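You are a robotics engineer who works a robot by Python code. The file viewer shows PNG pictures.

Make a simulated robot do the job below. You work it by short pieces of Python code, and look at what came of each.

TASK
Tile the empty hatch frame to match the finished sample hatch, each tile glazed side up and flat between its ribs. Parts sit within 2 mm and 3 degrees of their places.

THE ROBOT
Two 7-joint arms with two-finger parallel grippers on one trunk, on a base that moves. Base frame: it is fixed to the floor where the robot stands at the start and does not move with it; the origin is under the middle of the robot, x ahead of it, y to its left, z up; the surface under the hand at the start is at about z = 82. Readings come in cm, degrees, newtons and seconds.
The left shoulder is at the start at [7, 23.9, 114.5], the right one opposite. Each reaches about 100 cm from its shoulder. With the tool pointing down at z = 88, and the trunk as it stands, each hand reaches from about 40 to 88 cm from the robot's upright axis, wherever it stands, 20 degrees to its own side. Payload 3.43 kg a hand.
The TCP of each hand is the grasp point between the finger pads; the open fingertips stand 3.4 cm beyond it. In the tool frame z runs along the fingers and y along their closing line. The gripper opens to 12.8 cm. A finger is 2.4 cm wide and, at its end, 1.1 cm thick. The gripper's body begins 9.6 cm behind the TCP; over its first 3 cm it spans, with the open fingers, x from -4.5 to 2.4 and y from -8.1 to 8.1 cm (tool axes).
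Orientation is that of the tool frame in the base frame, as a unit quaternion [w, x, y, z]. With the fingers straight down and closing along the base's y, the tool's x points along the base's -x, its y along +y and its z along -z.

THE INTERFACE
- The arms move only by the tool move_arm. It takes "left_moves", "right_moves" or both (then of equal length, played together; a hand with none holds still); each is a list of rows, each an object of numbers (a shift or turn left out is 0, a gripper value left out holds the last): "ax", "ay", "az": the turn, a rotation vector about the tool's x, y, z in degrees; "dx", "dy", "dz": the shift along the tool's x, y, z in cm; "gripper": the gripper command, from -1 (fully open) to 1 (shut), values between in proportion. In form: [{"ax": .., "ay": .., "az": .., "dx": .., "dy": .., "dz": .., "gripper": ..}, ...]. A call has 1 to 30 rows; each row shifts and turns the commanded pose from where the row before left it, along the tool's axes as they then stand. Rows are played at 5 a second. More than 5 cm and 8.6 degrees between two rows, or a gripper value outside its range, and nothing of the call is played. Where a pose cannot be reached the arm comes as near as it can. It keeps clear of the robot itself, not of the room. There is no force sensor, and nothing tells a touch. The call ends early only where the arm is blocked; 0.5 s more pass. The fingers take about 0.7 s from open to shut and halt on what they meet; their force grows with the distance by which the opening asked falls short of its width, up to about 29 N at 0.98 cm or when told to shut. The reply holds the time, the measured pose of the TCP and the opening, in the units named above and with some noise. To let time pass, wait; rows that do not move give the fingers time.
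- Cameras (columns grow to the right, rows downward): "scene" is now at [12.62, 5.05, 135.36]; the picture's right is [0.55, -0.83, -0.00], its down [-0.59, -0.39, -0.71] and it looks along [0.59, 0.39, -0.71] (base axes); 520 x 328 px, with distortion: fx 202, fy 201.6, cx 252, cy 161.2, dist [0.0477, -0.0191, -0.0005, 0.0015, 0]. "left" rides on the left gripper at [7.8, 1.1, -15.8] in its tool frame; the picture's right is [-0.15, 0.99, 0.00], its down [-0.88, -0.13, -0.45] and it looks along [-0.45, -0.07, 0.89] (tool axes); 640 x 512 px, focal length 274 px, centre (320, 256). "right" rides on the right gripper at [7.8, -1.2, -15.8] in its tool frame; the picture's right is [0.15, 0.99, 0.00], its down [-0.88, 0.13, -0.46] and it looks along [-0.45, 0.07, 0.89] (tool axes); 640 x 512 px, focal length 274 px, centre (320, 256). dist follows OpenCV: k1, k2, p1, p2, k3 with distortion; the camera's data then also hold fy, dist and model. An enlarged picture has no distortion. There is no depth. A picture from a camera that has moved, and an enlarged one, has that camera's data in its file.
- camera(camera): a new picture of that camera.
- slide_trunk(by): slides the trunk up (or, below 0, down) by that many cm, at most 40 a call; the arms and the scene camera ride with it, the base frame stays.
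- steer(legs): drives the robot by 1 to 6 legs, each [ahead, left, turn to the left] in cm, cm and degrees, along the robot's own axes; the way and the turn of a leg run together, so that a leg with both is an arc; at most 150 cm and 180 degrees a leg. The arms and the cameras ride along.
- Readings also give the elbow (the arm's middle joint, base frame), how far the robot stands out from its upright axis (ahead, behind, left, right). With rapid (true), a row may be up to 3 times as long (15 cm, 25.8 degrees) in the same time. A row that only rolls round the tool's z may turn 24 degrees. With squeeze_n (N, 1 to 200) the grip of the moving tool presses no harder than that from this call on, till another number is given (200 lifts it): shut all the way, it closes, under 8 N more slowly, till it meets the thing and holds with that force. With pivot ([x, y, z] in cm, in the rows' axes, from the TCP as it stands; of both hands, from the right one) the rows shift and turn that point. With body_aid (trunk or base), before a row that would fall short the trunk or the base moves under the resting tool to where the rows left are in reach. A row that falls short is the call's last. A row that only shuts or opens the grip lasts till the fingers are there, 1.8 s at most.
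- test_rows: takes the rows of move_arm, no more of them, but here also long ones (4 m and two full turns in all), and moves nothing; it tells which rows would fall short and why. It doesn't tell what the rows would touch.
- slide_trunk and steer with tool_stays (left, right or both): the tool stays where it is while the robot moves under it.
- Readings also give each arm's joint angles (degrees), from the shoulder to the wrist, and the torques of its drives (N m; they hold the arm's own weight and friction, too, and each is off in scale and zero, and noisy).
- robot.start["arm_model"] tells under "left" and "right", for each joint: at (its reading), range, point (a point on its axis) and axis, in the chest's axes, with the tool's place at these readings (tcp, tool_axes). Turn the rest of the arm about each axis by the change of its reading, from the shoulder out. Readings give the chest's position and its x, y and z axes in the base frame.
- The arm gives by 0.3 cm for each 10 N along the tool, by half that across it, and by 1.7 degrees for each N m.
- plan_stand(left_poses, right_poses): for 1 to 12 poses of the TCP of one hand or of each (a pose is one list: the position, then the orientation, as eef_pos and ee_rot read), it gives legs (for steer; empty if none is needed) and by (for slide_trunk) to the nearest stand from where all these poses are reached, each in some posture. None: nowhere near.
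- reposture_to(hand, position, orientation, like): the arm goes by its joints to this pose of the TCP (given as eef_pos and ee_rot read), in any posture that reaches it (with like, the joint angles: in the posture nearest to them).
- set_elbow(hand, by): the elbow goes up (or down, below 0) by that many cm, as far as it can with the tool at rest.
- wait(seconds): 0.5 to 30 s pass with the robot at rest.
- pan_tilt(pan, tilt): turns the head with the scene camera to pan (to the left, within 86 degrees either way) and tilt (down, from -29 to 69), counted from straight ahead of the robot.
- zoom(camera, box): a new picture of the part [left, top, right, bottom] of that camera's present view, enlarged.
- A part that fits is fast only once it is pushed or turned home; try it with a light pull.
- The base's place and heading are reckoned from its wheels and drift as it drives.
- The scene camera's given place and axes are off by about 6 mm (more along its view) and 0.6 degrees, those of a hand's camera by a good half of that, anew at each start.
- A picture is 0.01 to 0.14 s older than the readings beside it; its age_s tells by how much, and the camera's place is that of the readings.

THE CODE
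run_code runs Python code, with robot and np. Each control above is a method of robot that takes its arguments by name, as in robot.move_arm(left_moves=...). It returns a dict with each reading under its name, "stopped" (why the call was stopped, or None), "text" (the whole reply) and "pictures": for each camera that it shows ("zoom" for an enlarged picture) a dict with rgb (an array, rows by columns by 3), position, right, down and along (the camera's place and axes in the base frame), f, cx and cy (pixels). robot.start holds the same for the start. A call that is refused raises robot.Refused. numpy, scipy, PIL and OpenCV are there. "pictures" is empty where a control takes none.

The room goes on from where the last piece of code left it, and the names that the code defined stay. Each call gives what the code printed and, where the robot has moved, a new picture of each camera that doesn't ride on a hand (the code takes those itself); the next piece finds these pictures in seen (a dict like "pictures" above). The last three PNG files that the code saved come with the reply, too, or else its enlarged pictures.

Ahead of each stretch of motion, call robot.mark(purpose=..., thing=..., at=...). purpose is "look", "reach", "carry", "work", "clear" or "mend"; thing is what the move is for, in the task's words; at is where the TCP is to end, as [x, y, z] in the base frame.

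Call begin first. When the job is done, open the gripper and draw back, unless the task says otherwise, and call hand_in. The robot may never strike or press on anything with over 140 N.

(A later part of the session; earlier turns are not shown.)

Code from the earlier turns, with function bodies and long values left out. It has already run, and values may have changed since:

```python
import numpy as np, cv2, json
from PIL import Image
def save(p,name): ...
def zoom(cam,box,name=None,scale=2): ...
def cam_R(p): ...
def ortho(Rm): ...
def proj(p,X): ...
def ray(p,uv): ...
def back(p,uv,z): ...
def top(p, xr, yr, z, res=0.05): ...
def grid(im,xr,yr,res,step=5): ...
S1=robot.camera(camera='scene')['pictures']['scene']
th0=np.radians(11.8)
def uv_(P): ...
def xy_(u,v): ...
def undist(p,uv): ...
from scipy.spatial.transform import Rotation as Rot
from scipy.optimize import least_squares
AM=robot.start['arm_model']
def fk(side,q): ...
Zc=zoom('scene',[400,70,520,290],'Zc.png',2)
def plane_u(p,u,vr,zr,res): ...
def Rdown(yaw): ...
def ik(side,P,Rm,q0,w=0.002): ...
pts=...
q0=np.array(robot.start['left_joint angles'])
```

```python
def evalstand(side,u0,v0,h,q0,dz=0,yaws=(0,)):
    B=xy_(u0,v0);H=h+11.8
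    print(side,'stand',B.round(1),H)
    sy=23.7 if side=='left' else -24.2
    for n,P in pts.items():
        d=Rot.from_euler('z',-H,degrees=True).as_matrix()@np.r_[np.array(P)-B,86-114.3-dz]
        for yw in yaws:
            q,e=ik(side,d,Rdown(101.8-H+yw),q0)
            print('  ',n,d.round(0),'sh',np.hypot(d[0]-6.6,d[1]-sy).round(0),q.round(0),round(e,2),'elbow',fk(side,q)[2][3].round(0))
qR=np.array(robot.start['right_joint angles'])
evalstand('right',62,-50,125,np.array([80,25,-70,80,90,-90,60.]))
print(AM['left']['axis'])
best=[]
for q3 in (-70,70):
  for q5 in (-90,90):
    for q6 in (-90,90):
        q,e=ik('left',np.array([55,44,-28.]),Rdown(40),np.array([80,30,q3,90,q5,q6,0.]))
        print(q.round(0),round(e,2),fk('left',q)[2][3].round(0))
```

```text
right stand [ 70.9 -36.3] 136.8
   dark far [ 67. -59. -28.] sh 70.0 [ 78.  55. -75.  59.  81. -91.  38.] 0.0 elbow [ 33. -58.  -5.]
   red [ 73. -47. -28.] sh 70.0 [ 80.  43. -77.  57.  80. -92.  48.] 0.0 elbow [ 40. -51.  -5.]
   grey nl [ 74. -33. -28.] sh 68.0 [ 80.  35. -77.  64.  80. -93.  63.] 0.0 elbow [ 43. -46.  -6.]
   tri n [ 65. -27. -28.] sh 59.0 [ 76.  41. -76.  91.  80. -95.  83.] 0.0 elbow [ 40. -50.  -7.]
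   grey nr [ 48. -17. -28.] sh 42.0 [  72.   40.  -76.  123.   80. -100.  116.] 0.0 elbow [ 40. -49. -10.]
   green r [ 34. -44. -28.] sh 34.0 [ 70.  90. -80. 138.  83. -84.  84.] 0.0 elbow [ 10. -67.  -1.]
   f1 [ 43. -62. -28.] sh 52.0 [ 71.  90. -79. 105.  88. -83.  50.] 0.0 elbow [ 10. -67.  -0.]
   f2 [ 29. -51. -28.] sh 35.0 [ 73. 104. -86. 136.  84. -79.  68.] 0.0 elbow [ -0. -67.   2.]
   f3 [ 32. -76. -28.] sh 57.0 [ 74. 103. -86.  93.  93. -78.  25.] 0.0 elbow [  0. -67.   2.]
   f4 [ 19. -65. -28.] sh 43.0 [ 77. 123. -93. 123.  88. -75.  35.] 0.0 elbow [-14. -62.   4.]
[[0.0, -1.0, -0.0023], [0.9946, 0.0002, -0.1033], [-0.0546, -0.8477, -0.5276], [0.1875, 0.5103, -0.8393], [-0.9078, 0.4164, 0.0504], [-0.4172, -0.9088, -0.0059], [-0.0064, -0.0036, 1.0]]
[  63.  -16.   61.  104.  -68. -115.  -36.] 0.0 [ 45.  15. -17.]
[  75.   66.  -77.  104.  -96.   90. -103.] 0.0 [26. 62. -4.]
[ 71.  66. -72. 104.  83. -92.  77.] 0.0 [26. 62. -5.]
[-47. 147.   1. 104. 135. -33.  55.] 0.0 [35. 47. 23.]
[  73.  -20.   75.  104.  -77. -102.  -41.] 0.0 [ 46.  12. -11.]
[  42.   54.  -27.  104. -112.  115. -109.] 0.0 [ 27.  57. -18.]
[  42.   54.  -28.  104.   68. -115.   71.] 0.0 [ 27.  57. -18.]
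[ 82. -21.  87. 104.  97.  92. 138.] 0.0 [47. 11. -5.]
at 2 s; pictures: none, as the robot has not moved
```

```python
# keep high-zoom views from the start pose for later measuring
def arc_leg(p0,h0,p1,h1):
    th=np.radians(h1-h0); ch=np.array(p1)-np.array(p0)
    a=np.radians(h0)+th/2
    loc=np.array([ch[0]*np.cos(a)+ch[1]*np.sin(a),-ch[0]*np.sin(a)+ch[1]*np.cos(a)])
    if abs(th)>1e-6: loc=loc*(th/2)/np.sin(th/2)
    return [float(loc[0]),float(loc[1]),float(h1-h0)]
Bf=xy_(83,-49);Hf=76.8
p1=xy_(10,-42);p2=xy_(45,-55)
legs=[arc_leg((0,0),0,p1,0),arc_leg(p1,0,p2,38)]
print(legs,p1,p2,Bf)
robot.mark(purpose='reach',thing='tiles and hatch frame, from the side of the table',at=[57,46,113.6])
robot.pan_tilt(pan=25,tilt=46)
r=robot.steer(legs=legs)
print(r['text'])
L1=robot.camera(camera='left')['pictures']['left'];R1=robot.camera(camera='right')['pictures']['right']
save(L1,'L1.png');save(R1,'R1.png')
```

```text
[[18.377508064972044, -39.06746980957287, 0.0], [33.70910873491768, -17.605046860456675, 38.0]] [ 18.37750806 -39.06746981] [ 55.29631535 -44.63538405] [ 91.26629981 -30.99132975]
t: 8.9
left_eef_pos: [60.9, 20.44, 113.43]
left_ee_rot: [0.0, -0.323, 0.946, -0.001]
left_opening: 12.81
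left_joint angles: [-6.2, 121.9, 15.9, 109.1, 122.6, -86.9, 24.6]
left_joint torques: [10.23, 19.5, 7.15, -4.58, 0.03, -0.1, 0.15]
left_elbow: [28.38, 9.74, 137.55]
right_eef_pos: [95.28, -0.23, 110.92]
right_ee_rot: [-0.001, -0.323, 0.946, -0.001]
right_opening: 12.8
right_joint angles: [96.3, -3.7, -64.9, 72.8, 88.8, -115.3, 77.7]
right_joint torques: [27.23, 3.55, 10.75, 2.07, 0.44, 0.04, -0.49]
right_elbow: [105.18, -29.74, 120.47]
trunk travel left (down, up): [-62.5, 31.5]
robot x, y, heading: [55.19, -45.72, 37.8]
stands out: [64.1, 29.9, 68.7, 30.1]
chest position: [55.26, -44.83, 114.5]
chest axes: [[0.7908, 0.612, -0.0041], [-0.612, 0.7908, -0.0022], [0.0019, 0.0042, 1.0]]
head pan, tilt: [25.0, 46.0]
at 9 s; pictures: scene, L1.png, R1.png
```

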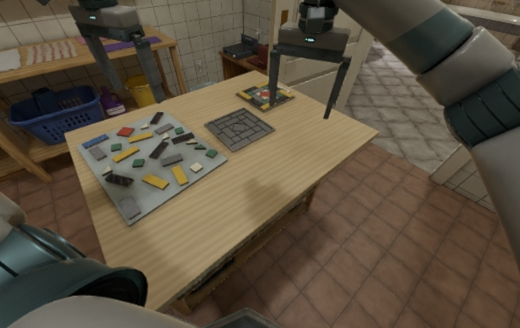

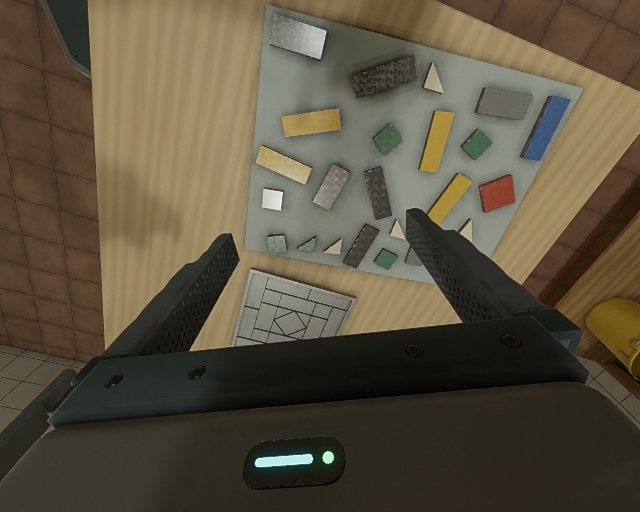

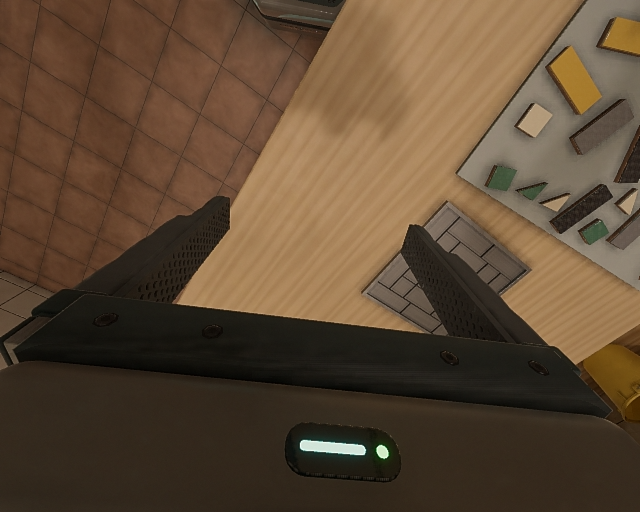

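```python
S2=seen['scene']
Zs2=zoom('scene',[232,78,300,120],'Zs.png')
Zl=zoom('left',[240,0,590,290],'Zl.png',2)
xr=(20,150);yr=(-50,90)
Image.fromarray(grid(top(S2,xr,yr,82,0.15),xr,yr,0.15,10)).save('tT.png')
print(Zl['rgb'].shape,Zl['f'])
```

```text
(512, 640, 3) 484.1
at 9 s; pictures: Zs.png, Zl.png, tT.png
```

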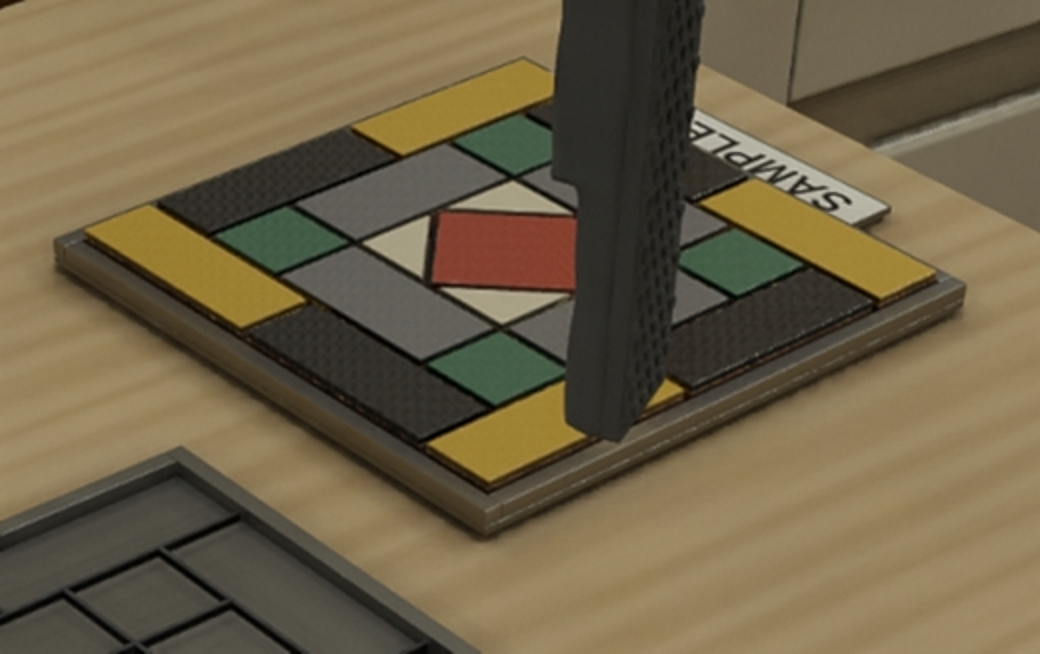

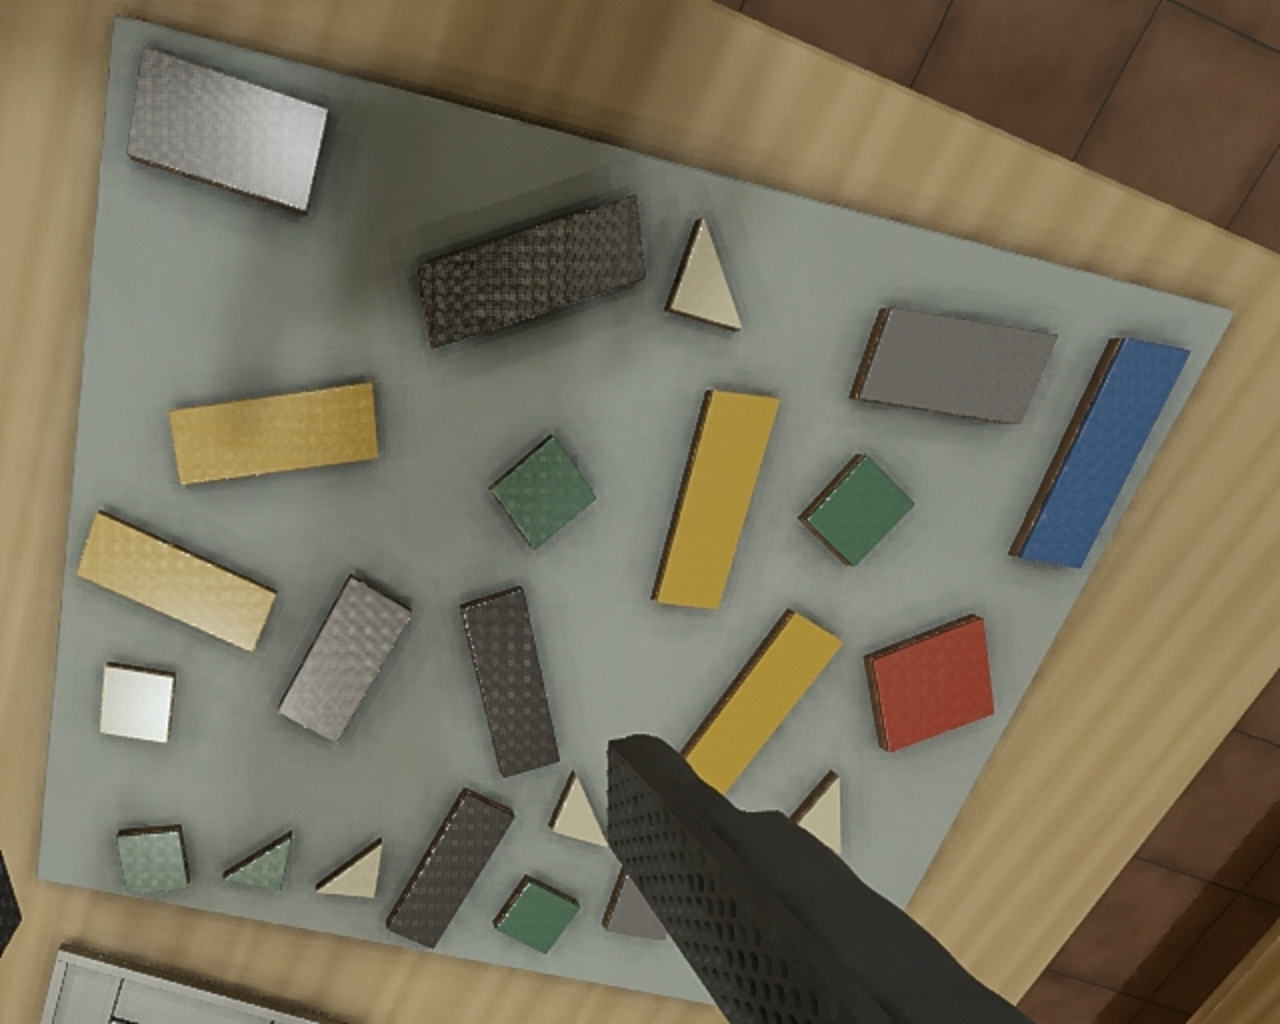

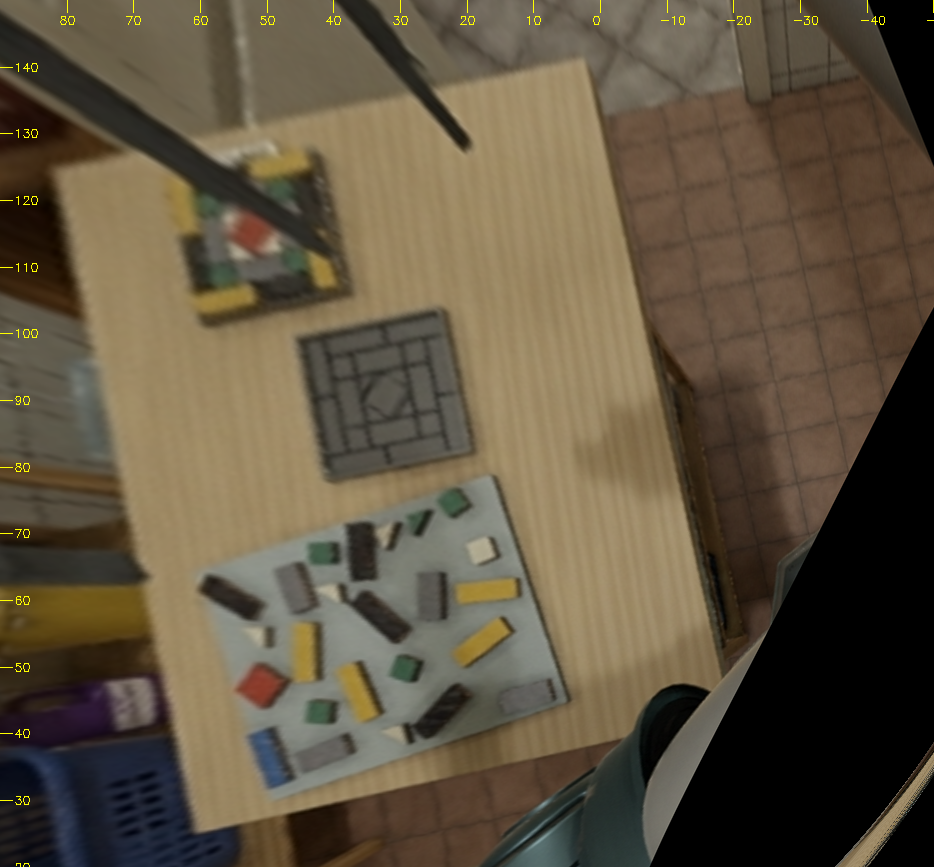

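```python
x,y,h=r['robot x, y, heading']
leg=arc_leg((x,y),h,Bf,Hf);print(leg)
robot.mark(purpose='reach',thing='tiles and hatch frame, from the side of the table',at=[54.3,23.9,113.5])
r=robot.steer(legs=[leg])
print(r['text'])
L2=robot.camera(camera='left')['pictures']['left'];R2=robot.camera(camera='right')['pictures']['right']
save(L2,'L2.png');save(R2,'R2.png')
```

```text
[32.508156126364455, -22.839955385397705, 39.0]
t: 12.1
left_eef_pos: [53.93, 24.61, 113.53]
left_ee_rot: [0.0, -0.621, 0.784, -0.002]
left_opening: 12.81
left_joint angles: [-6.2, 121.9, 15.9, 109.2, 122.5, -86.9, 24.6]
left_joint torques: [9.14, 19.66, 7.61, -4.94, -0.01, 0.13, 0.1]
left_elbow: [35.53, -4.22, 137.46]
right_eef_pos: [93.81, 29.96, 110.99]
right_ee_rot: [0.0, -0.621, 0.784, -0.001]
right_opening: 12.8
right_joint angles: [96.3, -3.7, -64.9, 72.9, 88.8, -115.4, 77.7]
right_joint torques: [26.87, 3.22, 9.98, 1.44, 0.23, 0.11, -0.55]
right_elbow: [120.05, 13.56, 120.42]
trunk travel left (down, up): [-62.5, 31.5]
robot x, y, heading: [90.44, -30.25, 76.8]
stands out: [64.0, 29.9, 68.8, 30.1]
chest position: [90.86, -29.73, 114.33]
chest axes: [[0.229, 0.9734, -0.0033], [-0.9734, 0.229, -0.0024], [-0.0016, 0.0038, 1.0]]
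head pan, tilt: [25.1, 46.0]
at 12 s; pictures: scene, L2.png, R2.png
```

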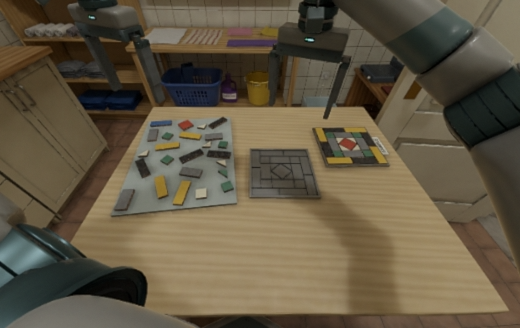

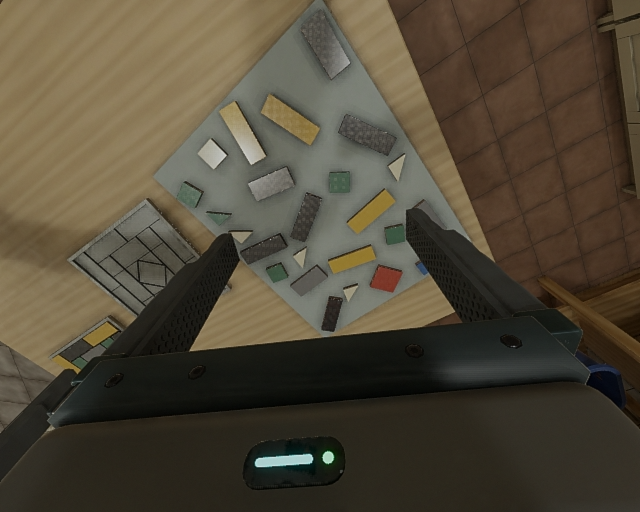

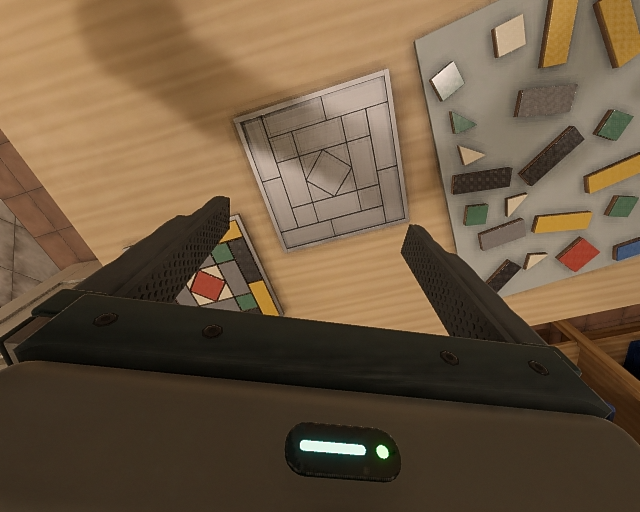

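```python
S3=seen['scene']; r_stand=r
ZfR=zoom('right',[222,58,422,262],'ZfR.png',2)
ZfS=zoom('scene',[240,142,328,204],'ZfS.png',2)
ZsS=zoom('scene',[305,120,395,174],'ZsS.png',2)
for p in (ZfR,ZfS,ZsS): print(p['f'],p['rgb'].shape)
```

```text
688.2 (512, 640, 3)
1066.2 (327, 520, 3)
1203.3 (327, 520, 3)
at 12 s; pictures: ZfR.png, ZfS.png, ZsS.png
```

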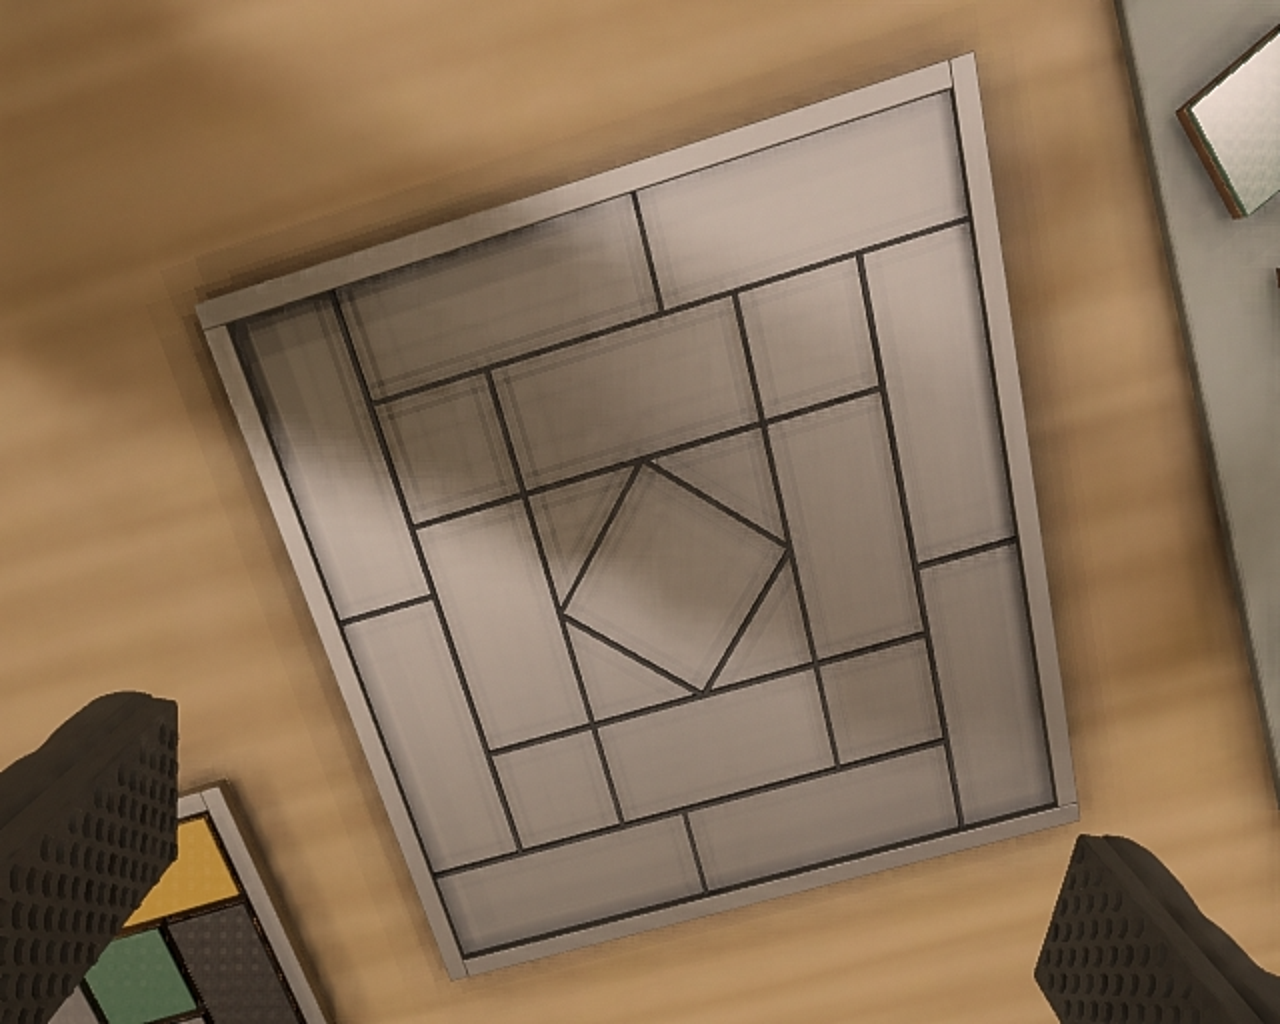

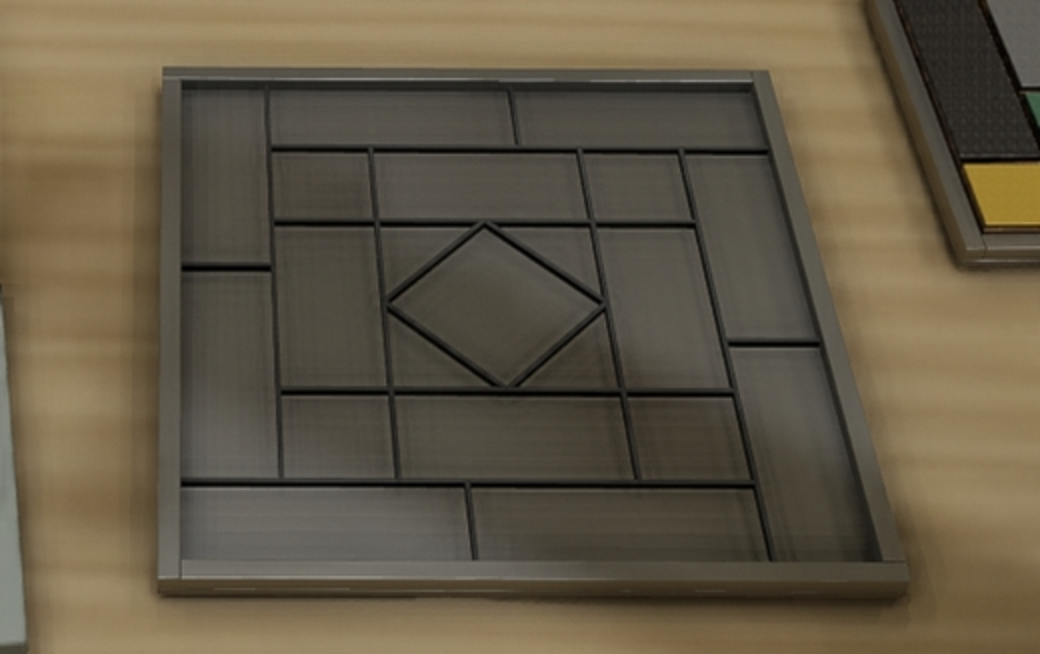

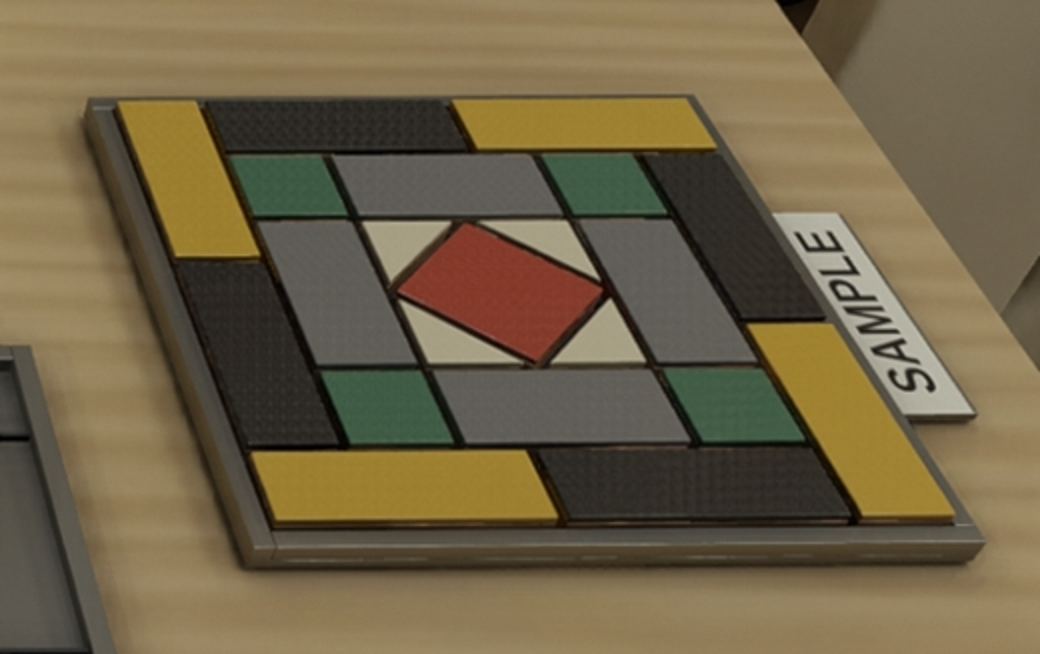

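```python
def zc(cam,c,k):
    W,H=(520,328) if cam=='scene' else (640,512)
    w,h=W/k,H/k
    x0=min(max(c[0]-w/2,0),W-w);y0=min(max(c[1]-h/2,0),H-h)
    return robot.zoom(camera=cam,box=[float(x0),float(y0),float(x0+w),float(y0+h)])['pictures']['zoom']
def savebig(p,name,s=2):
    a=p['rgb'] if isinstance(p,dict) else p
    im=Image.fromarray(np.asarray(a).astype(np.uint8)); im.resize((int(im.width*s),int(im.height*s)),Image.BICUBIC).save(name)
F1=zc('left',(225,255),6);F2=zc('left',(420,232),6)
def tool_R(q): return Rot.from_quat([q[1],q[2],q[3],q[0]]).as_matrix()
Pt=np.array(r['left_eef_pos']);Rt=tool_R(r['left_ee_rot'])
for F,s,n in ((F1,-1,'F1'),(F2,1,'F2')):
    im=cv2.resize(np.asarray(F['rgb']).astype(np.uint8),None,fx=2,fy=2,interpolation=cv2.INTER_CUBIC)
    im=np.clip((im/255.)**0.6*255,0,255).astype(np.uint8)
    for x in (-1.2,1.2):
        for y in (6.4,7.5):
            uv=proj(F,Pt+Rt@np.array([x,s*y,3.4]))*2
            cv2.circle(im,(int(uv[0]),int(uv[1])),4,(255,0,0),1);print(n,x,y,uv)
    Image.fromarray(im).save(n+'.png');print(F['f'],F['cx'],F['cy'],F['position'],F['along'])
print(Rt.T@(L2['position']-Pt),Rt.T@cam_R(L2))
```

```text
F1 -1.2 6.4 [865.16536674 539.37153104]
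F1 -1.2 7.5 [704.11311804 561.07966336]
F1 1.2 6.4 [761.1571178  203.69432511]
F1 1.2 7.5 [592.05834231 227.71121944]
1644.1 889.6 262.0 [ 51.11  17.3  129.45] [ 0.1696  0.421  -0.891 ]
F2 -1.2 6.4 [483.27181478 551.48220301]
F2 -1.2 7.5 [658.79562414 527.82345804]
F2 1.2 6.4 [481.72329558 187.09025776]
F2 1.2 7.5 [666.86729316 160.79447996]
1644.1 -279.5 399.9 [ 51.11  17.3  129.45] [ 0.1696  0.421  -0.891 ]
[  7.80098244   1.02160993 -15.90395819] [[-0.14682953 -0.88038493 -0.45085865]
 [ 0.98919187 -0.1311514  -0.06591662]
 [-0.0010658  -0.4556787   0.89009418]]
at 12 s; pictures: F1.png, F2.png
```

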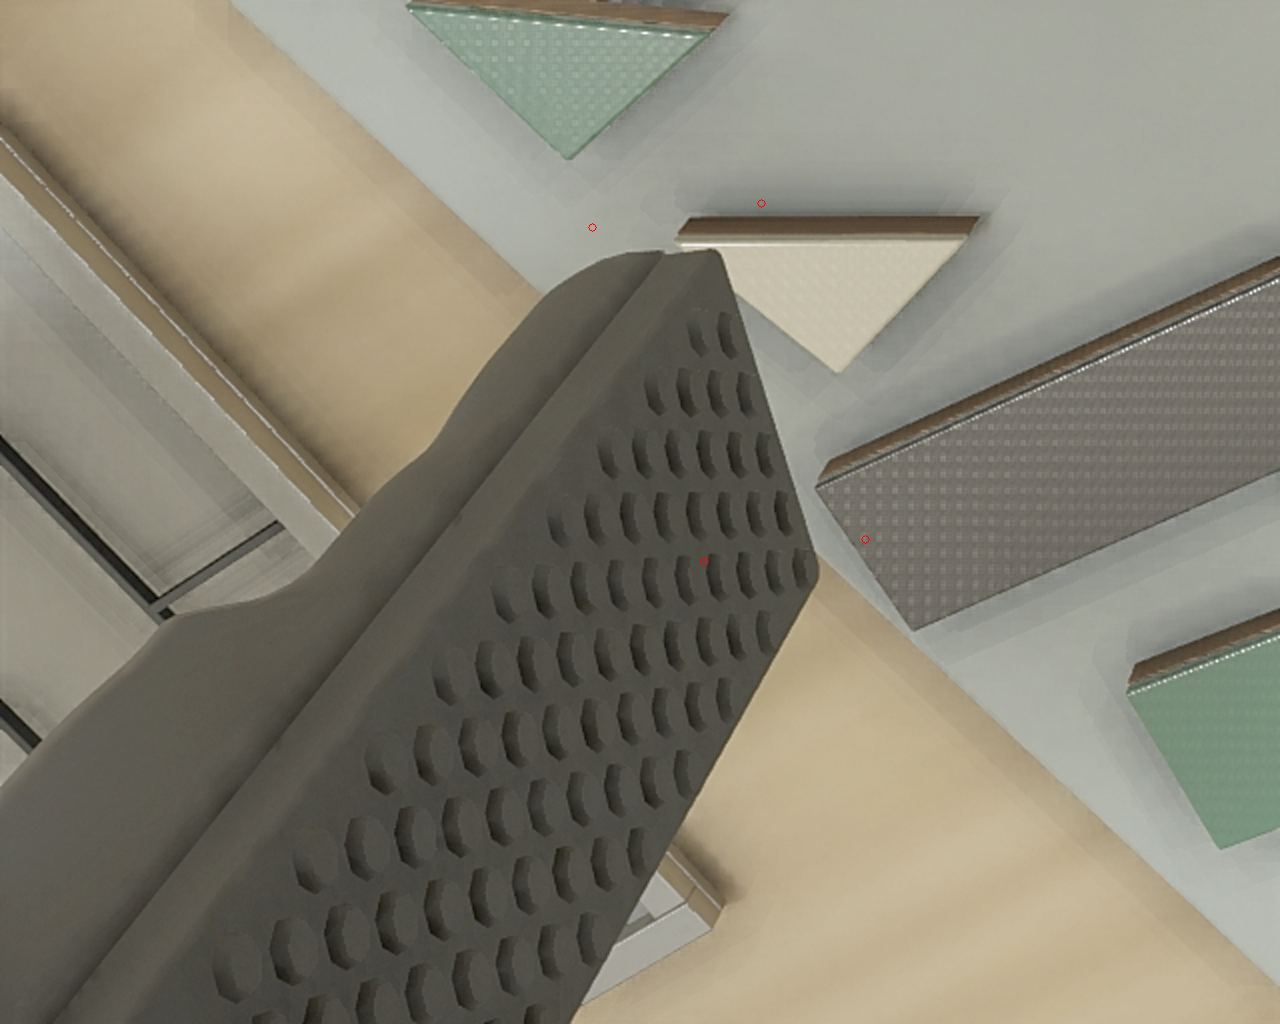

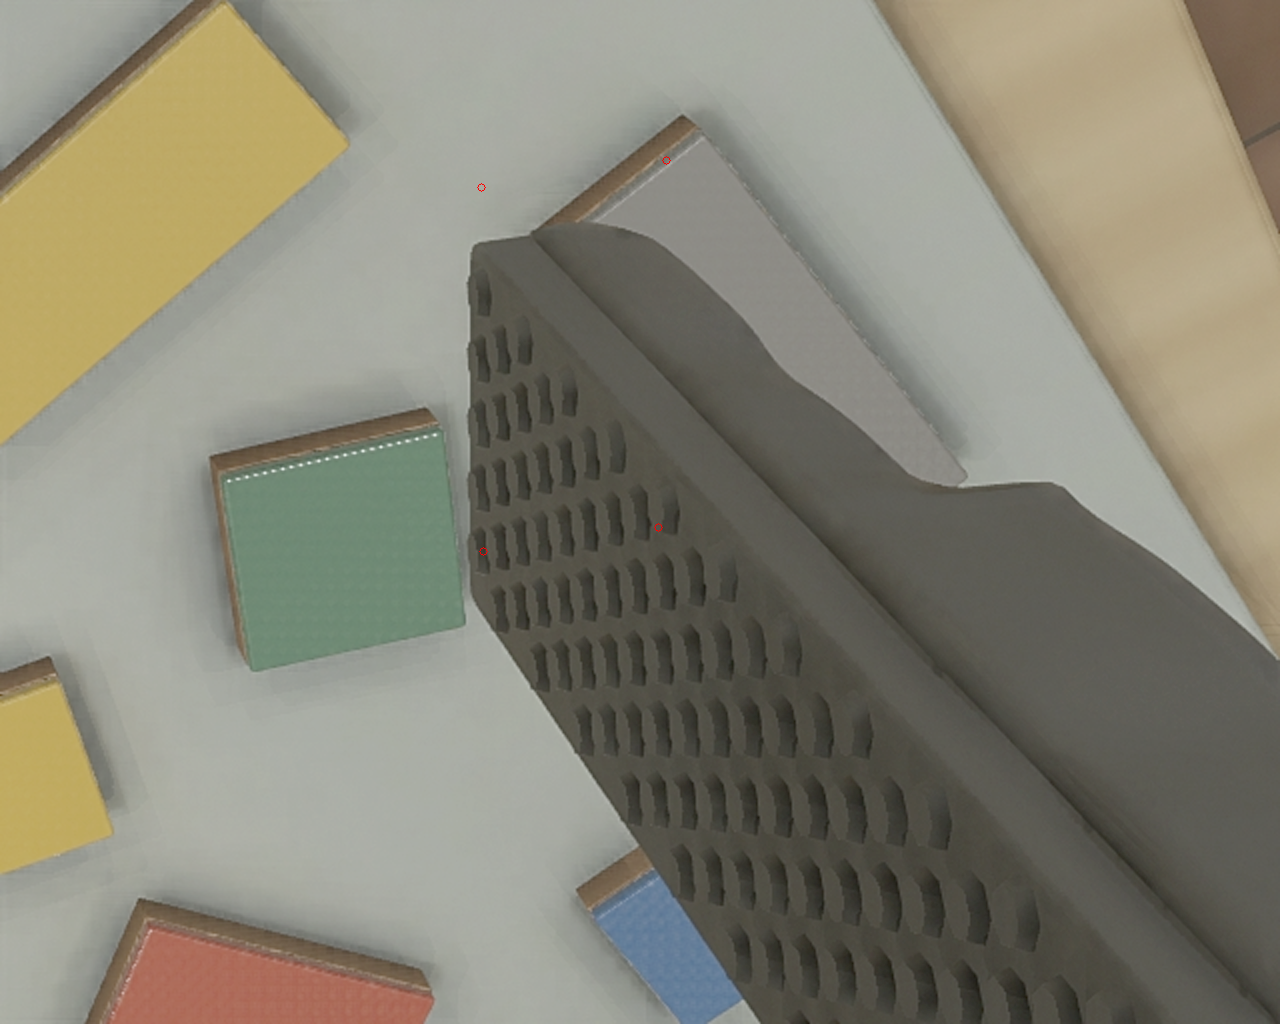

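```python
a=robot.camera(camera='left');print(a.keys(),a['text'])
for i in range(4):
    a=robot.camera(camera='left');p=a['pictures']['left']
    print(a.get('t'),a.get('left_eef_pos'),a.get('left_ee_rot'),p['position'],p['right'],p['along'],p['age_s'])
print(r['left_eef_pos'],r['left_ee_rot'],r['left_opening'])
import time
t=time.time();zc('left',(300,200),3);print(time.time()-t)
```

```text
dict_keys(['stopped', 'text', 'taken', 'pictures']) taken
None None None [ 51.11  17.3  129.45] [-0.9293  0.3694 -0.0024] [ 0.1696  0.421  -0.891 ] 0.023
None None None [ 51.11  17.3  129.45] [-0.9293  0.3694 -0.0024] [ 0.1696  0.421  -0.891 ] 0.023
None None None [ 51.11  17.3  129.45] [-0.9293  0.3694 -0.0024] [ 0.1696  0.421  -0.891 ] 0.023
None None None [ 51.11  17.3  129.45] [-0.9293  0.3694 -0.0024] [ 0.1696  0.421  -0.891 ] 0.023
[53.93, 24.61, 113.53] [0.0, -0.621, 0.784, -0.002] 12.81
0.6731860637664795
at 12 s; pictures: 034_zoom.png
```

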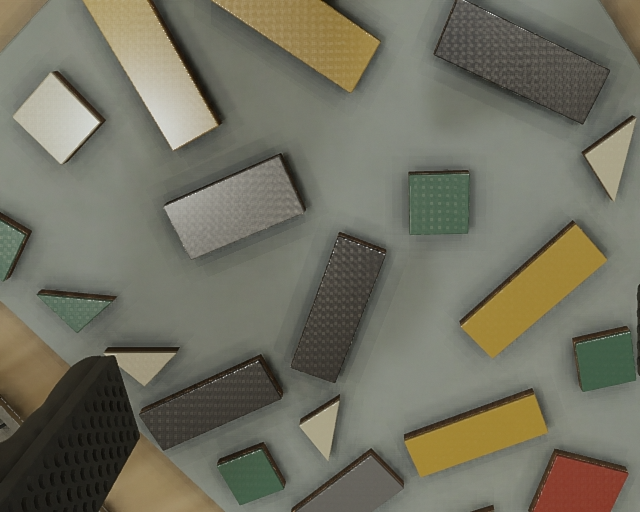

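```python
def view(cam,pts3=None,k=4,boxes=None):
    """full picture plus zooms that cover the given 3D points"""
    base=robot.camera(camera=cam)['pictures'][cam]
    V={'cam':cam,'base':base,'zooms':[]}
    if pts3 is not None: cover(V,pts3,k)
    return V
def cover(V,pts3,k,margin=0.06):
    cam=V['cam'];base=V['base'];W,H=(520,328) if cam=='scene' else (640,512)
    uv=proj(base,np.asarray(pts3,float).reshape(-1,3))
    uv=uv[(uv[:,0]>0)&(uv[:,0]<W)&(uv[:,1]>0)&(uv[:,1]<H)]
    if len(uv)==0: return
    w,h=W/k*(1-2*margin),H/k*(1-2*margin)
    lo=uv.min(0);hi=uv.max(0)
    nx=max(1,int(np.ceil((hi[0]-lo[0])/w)));ny=max(1,int(np.ceil((hi[1]-lo[1])/h)))
    c=(lo+hi)/2
    for i in range(nx):
        for j in range(ny):
            cx=c[0]+(i-(nx-1)/2)*w;cy=c[1]+(j-(ny-1)/2)*h
            if np.any((abs(uv[:,0]-cx)<=w/2+1)&(abs(uv[:,1]-cy)<=h/2+1)):
                V['zooms'].append(zc(cam,(cx,cy),k))
def gridpts(c,su,sv,yaw,z,n=12):
    a,b=np.meshgrid(np.linspace(-su,su,n),np.linspace(-sv,sv,n))
    t=np.radians(yaw)
    return np.stack([c[0]+a*np.cos(t)-b*np.sin(t),c[1]+a*np.sin(t)+b*np.cos(t),np.full_like(a,z)],-1).reshape(-1,3)
def sample_n(V,n):
    """n: normalised picture coords (...,2) -> rgb float from the best picture"""
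    sh=n.shape[:-1];n=n.reshape(-1,2)
    out=np.zeros((len(n),3),np.float32);best=np.full(len(n),-1.0);ff=np.zeros(len(n))
    for p in V['zooms']+([V['base']] if V['cam']!='scene' else []):
        u=n[:,0]*p['f']+p['cx'];v=n[:,1]*p['f']+p['cy']
        Hh,Ww=p['rgb'].shape[:2]
        m=np.minimum(np.minimum(u,Ww-1-u),np.minimum(v,Hh-1-v))
        sc=np.where(m>1.5,p['f']+np.minimum(m,200)*0.5,-2)
        ok=sc>best
        if ok.any():
            idx=np.where(ok)[0]
            for s in range(0,len(idx),30000):
                ii=idx[s:s+30000]
                out[ii]=cv2.remap(np.asarray(p['rgb'],np.float32),(u[ii]+PO).astype(np.float32)[None],(v[ii]+PO).astype(np.float32)[None],cv2.INTER_CUBIC)[0]
            best[ok]=sc[ok];ff[ok]=p['f']
    return out.reshape(sh+(3,)),ff.reshape(sh)
PO=-0.5
MOUNT={'left':np.zeros(6),'right':np.zeros(6),'scene':np.zeros(6)}
def campose(V,m=None,d=None):
    b=V['base'];m=MOUNT[V['cam']] if m is None else m
    d=V.get('d',np.zeros(6)) if d is None else d
    if 'R0' not in V: V['R0']=ortho(cam_R(b))
    R0=V['R0'];m=m+d
    return b['position']+R0@m[:3], R0@Rot.from_rotvec(np.radians(m[3:])).as_matrix()
def pn(pose,X):
    c=(np.asarray(X,float)-pose[0])@pose[1]; return c[...,:2]/c[...,2:]
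def topv(V,c,half,z,yaw=0,res=0.02,pose=None):
    # up = local +a , left = local +b
    ha,hb=(half,half) if np.isscalar(half) else half
    Bv,Av=np.meshgrid(np.arange(hb,-hb,-res),np.arange(ha,-ha,-res));t=np.radians(yaw)
    X=np.stack([c[0]+Av*np.cos(t)-Bv*np.sin(t),c[1]+Av*np.sin(t)+Bv*np.cos(t),np.full_like(Av,z)],-1)
    return np.clip(sample_n(V,pn(pose or campose(V),X))[0],0,255).astype(np.uint8)
t=time.time()
matpts=gridpts((54.5,32),18,23,17,83.2);frpts=gridpts((90,31.5),11.5,11.5,11.8,83)
VL0=view('left',np.r_[matpts,frpts],4);VR0=view('right',np.r_[matpts,frpts],4);VS0=view('scene',np.r_[matpts,frpts],6)
print(len(VL0['zooms']),len(VR0['zooms']),len(VS0['zooms']),time.time()-t)
xr=(30,106);yr=(2,64)
for V,n in ((VL0,'tL'),(VR0,'tR'),(VS0,'tS')):
    Image.fromarray(grid(topv(V,(68,33),(38,31),83.2,0,0.0625),xr,yr,0.0625)).save(n+'.png')
```

```text
8 9 6 17.69453716278076
at 12 s; pictures: tL.png, tR.png, tS.png
```

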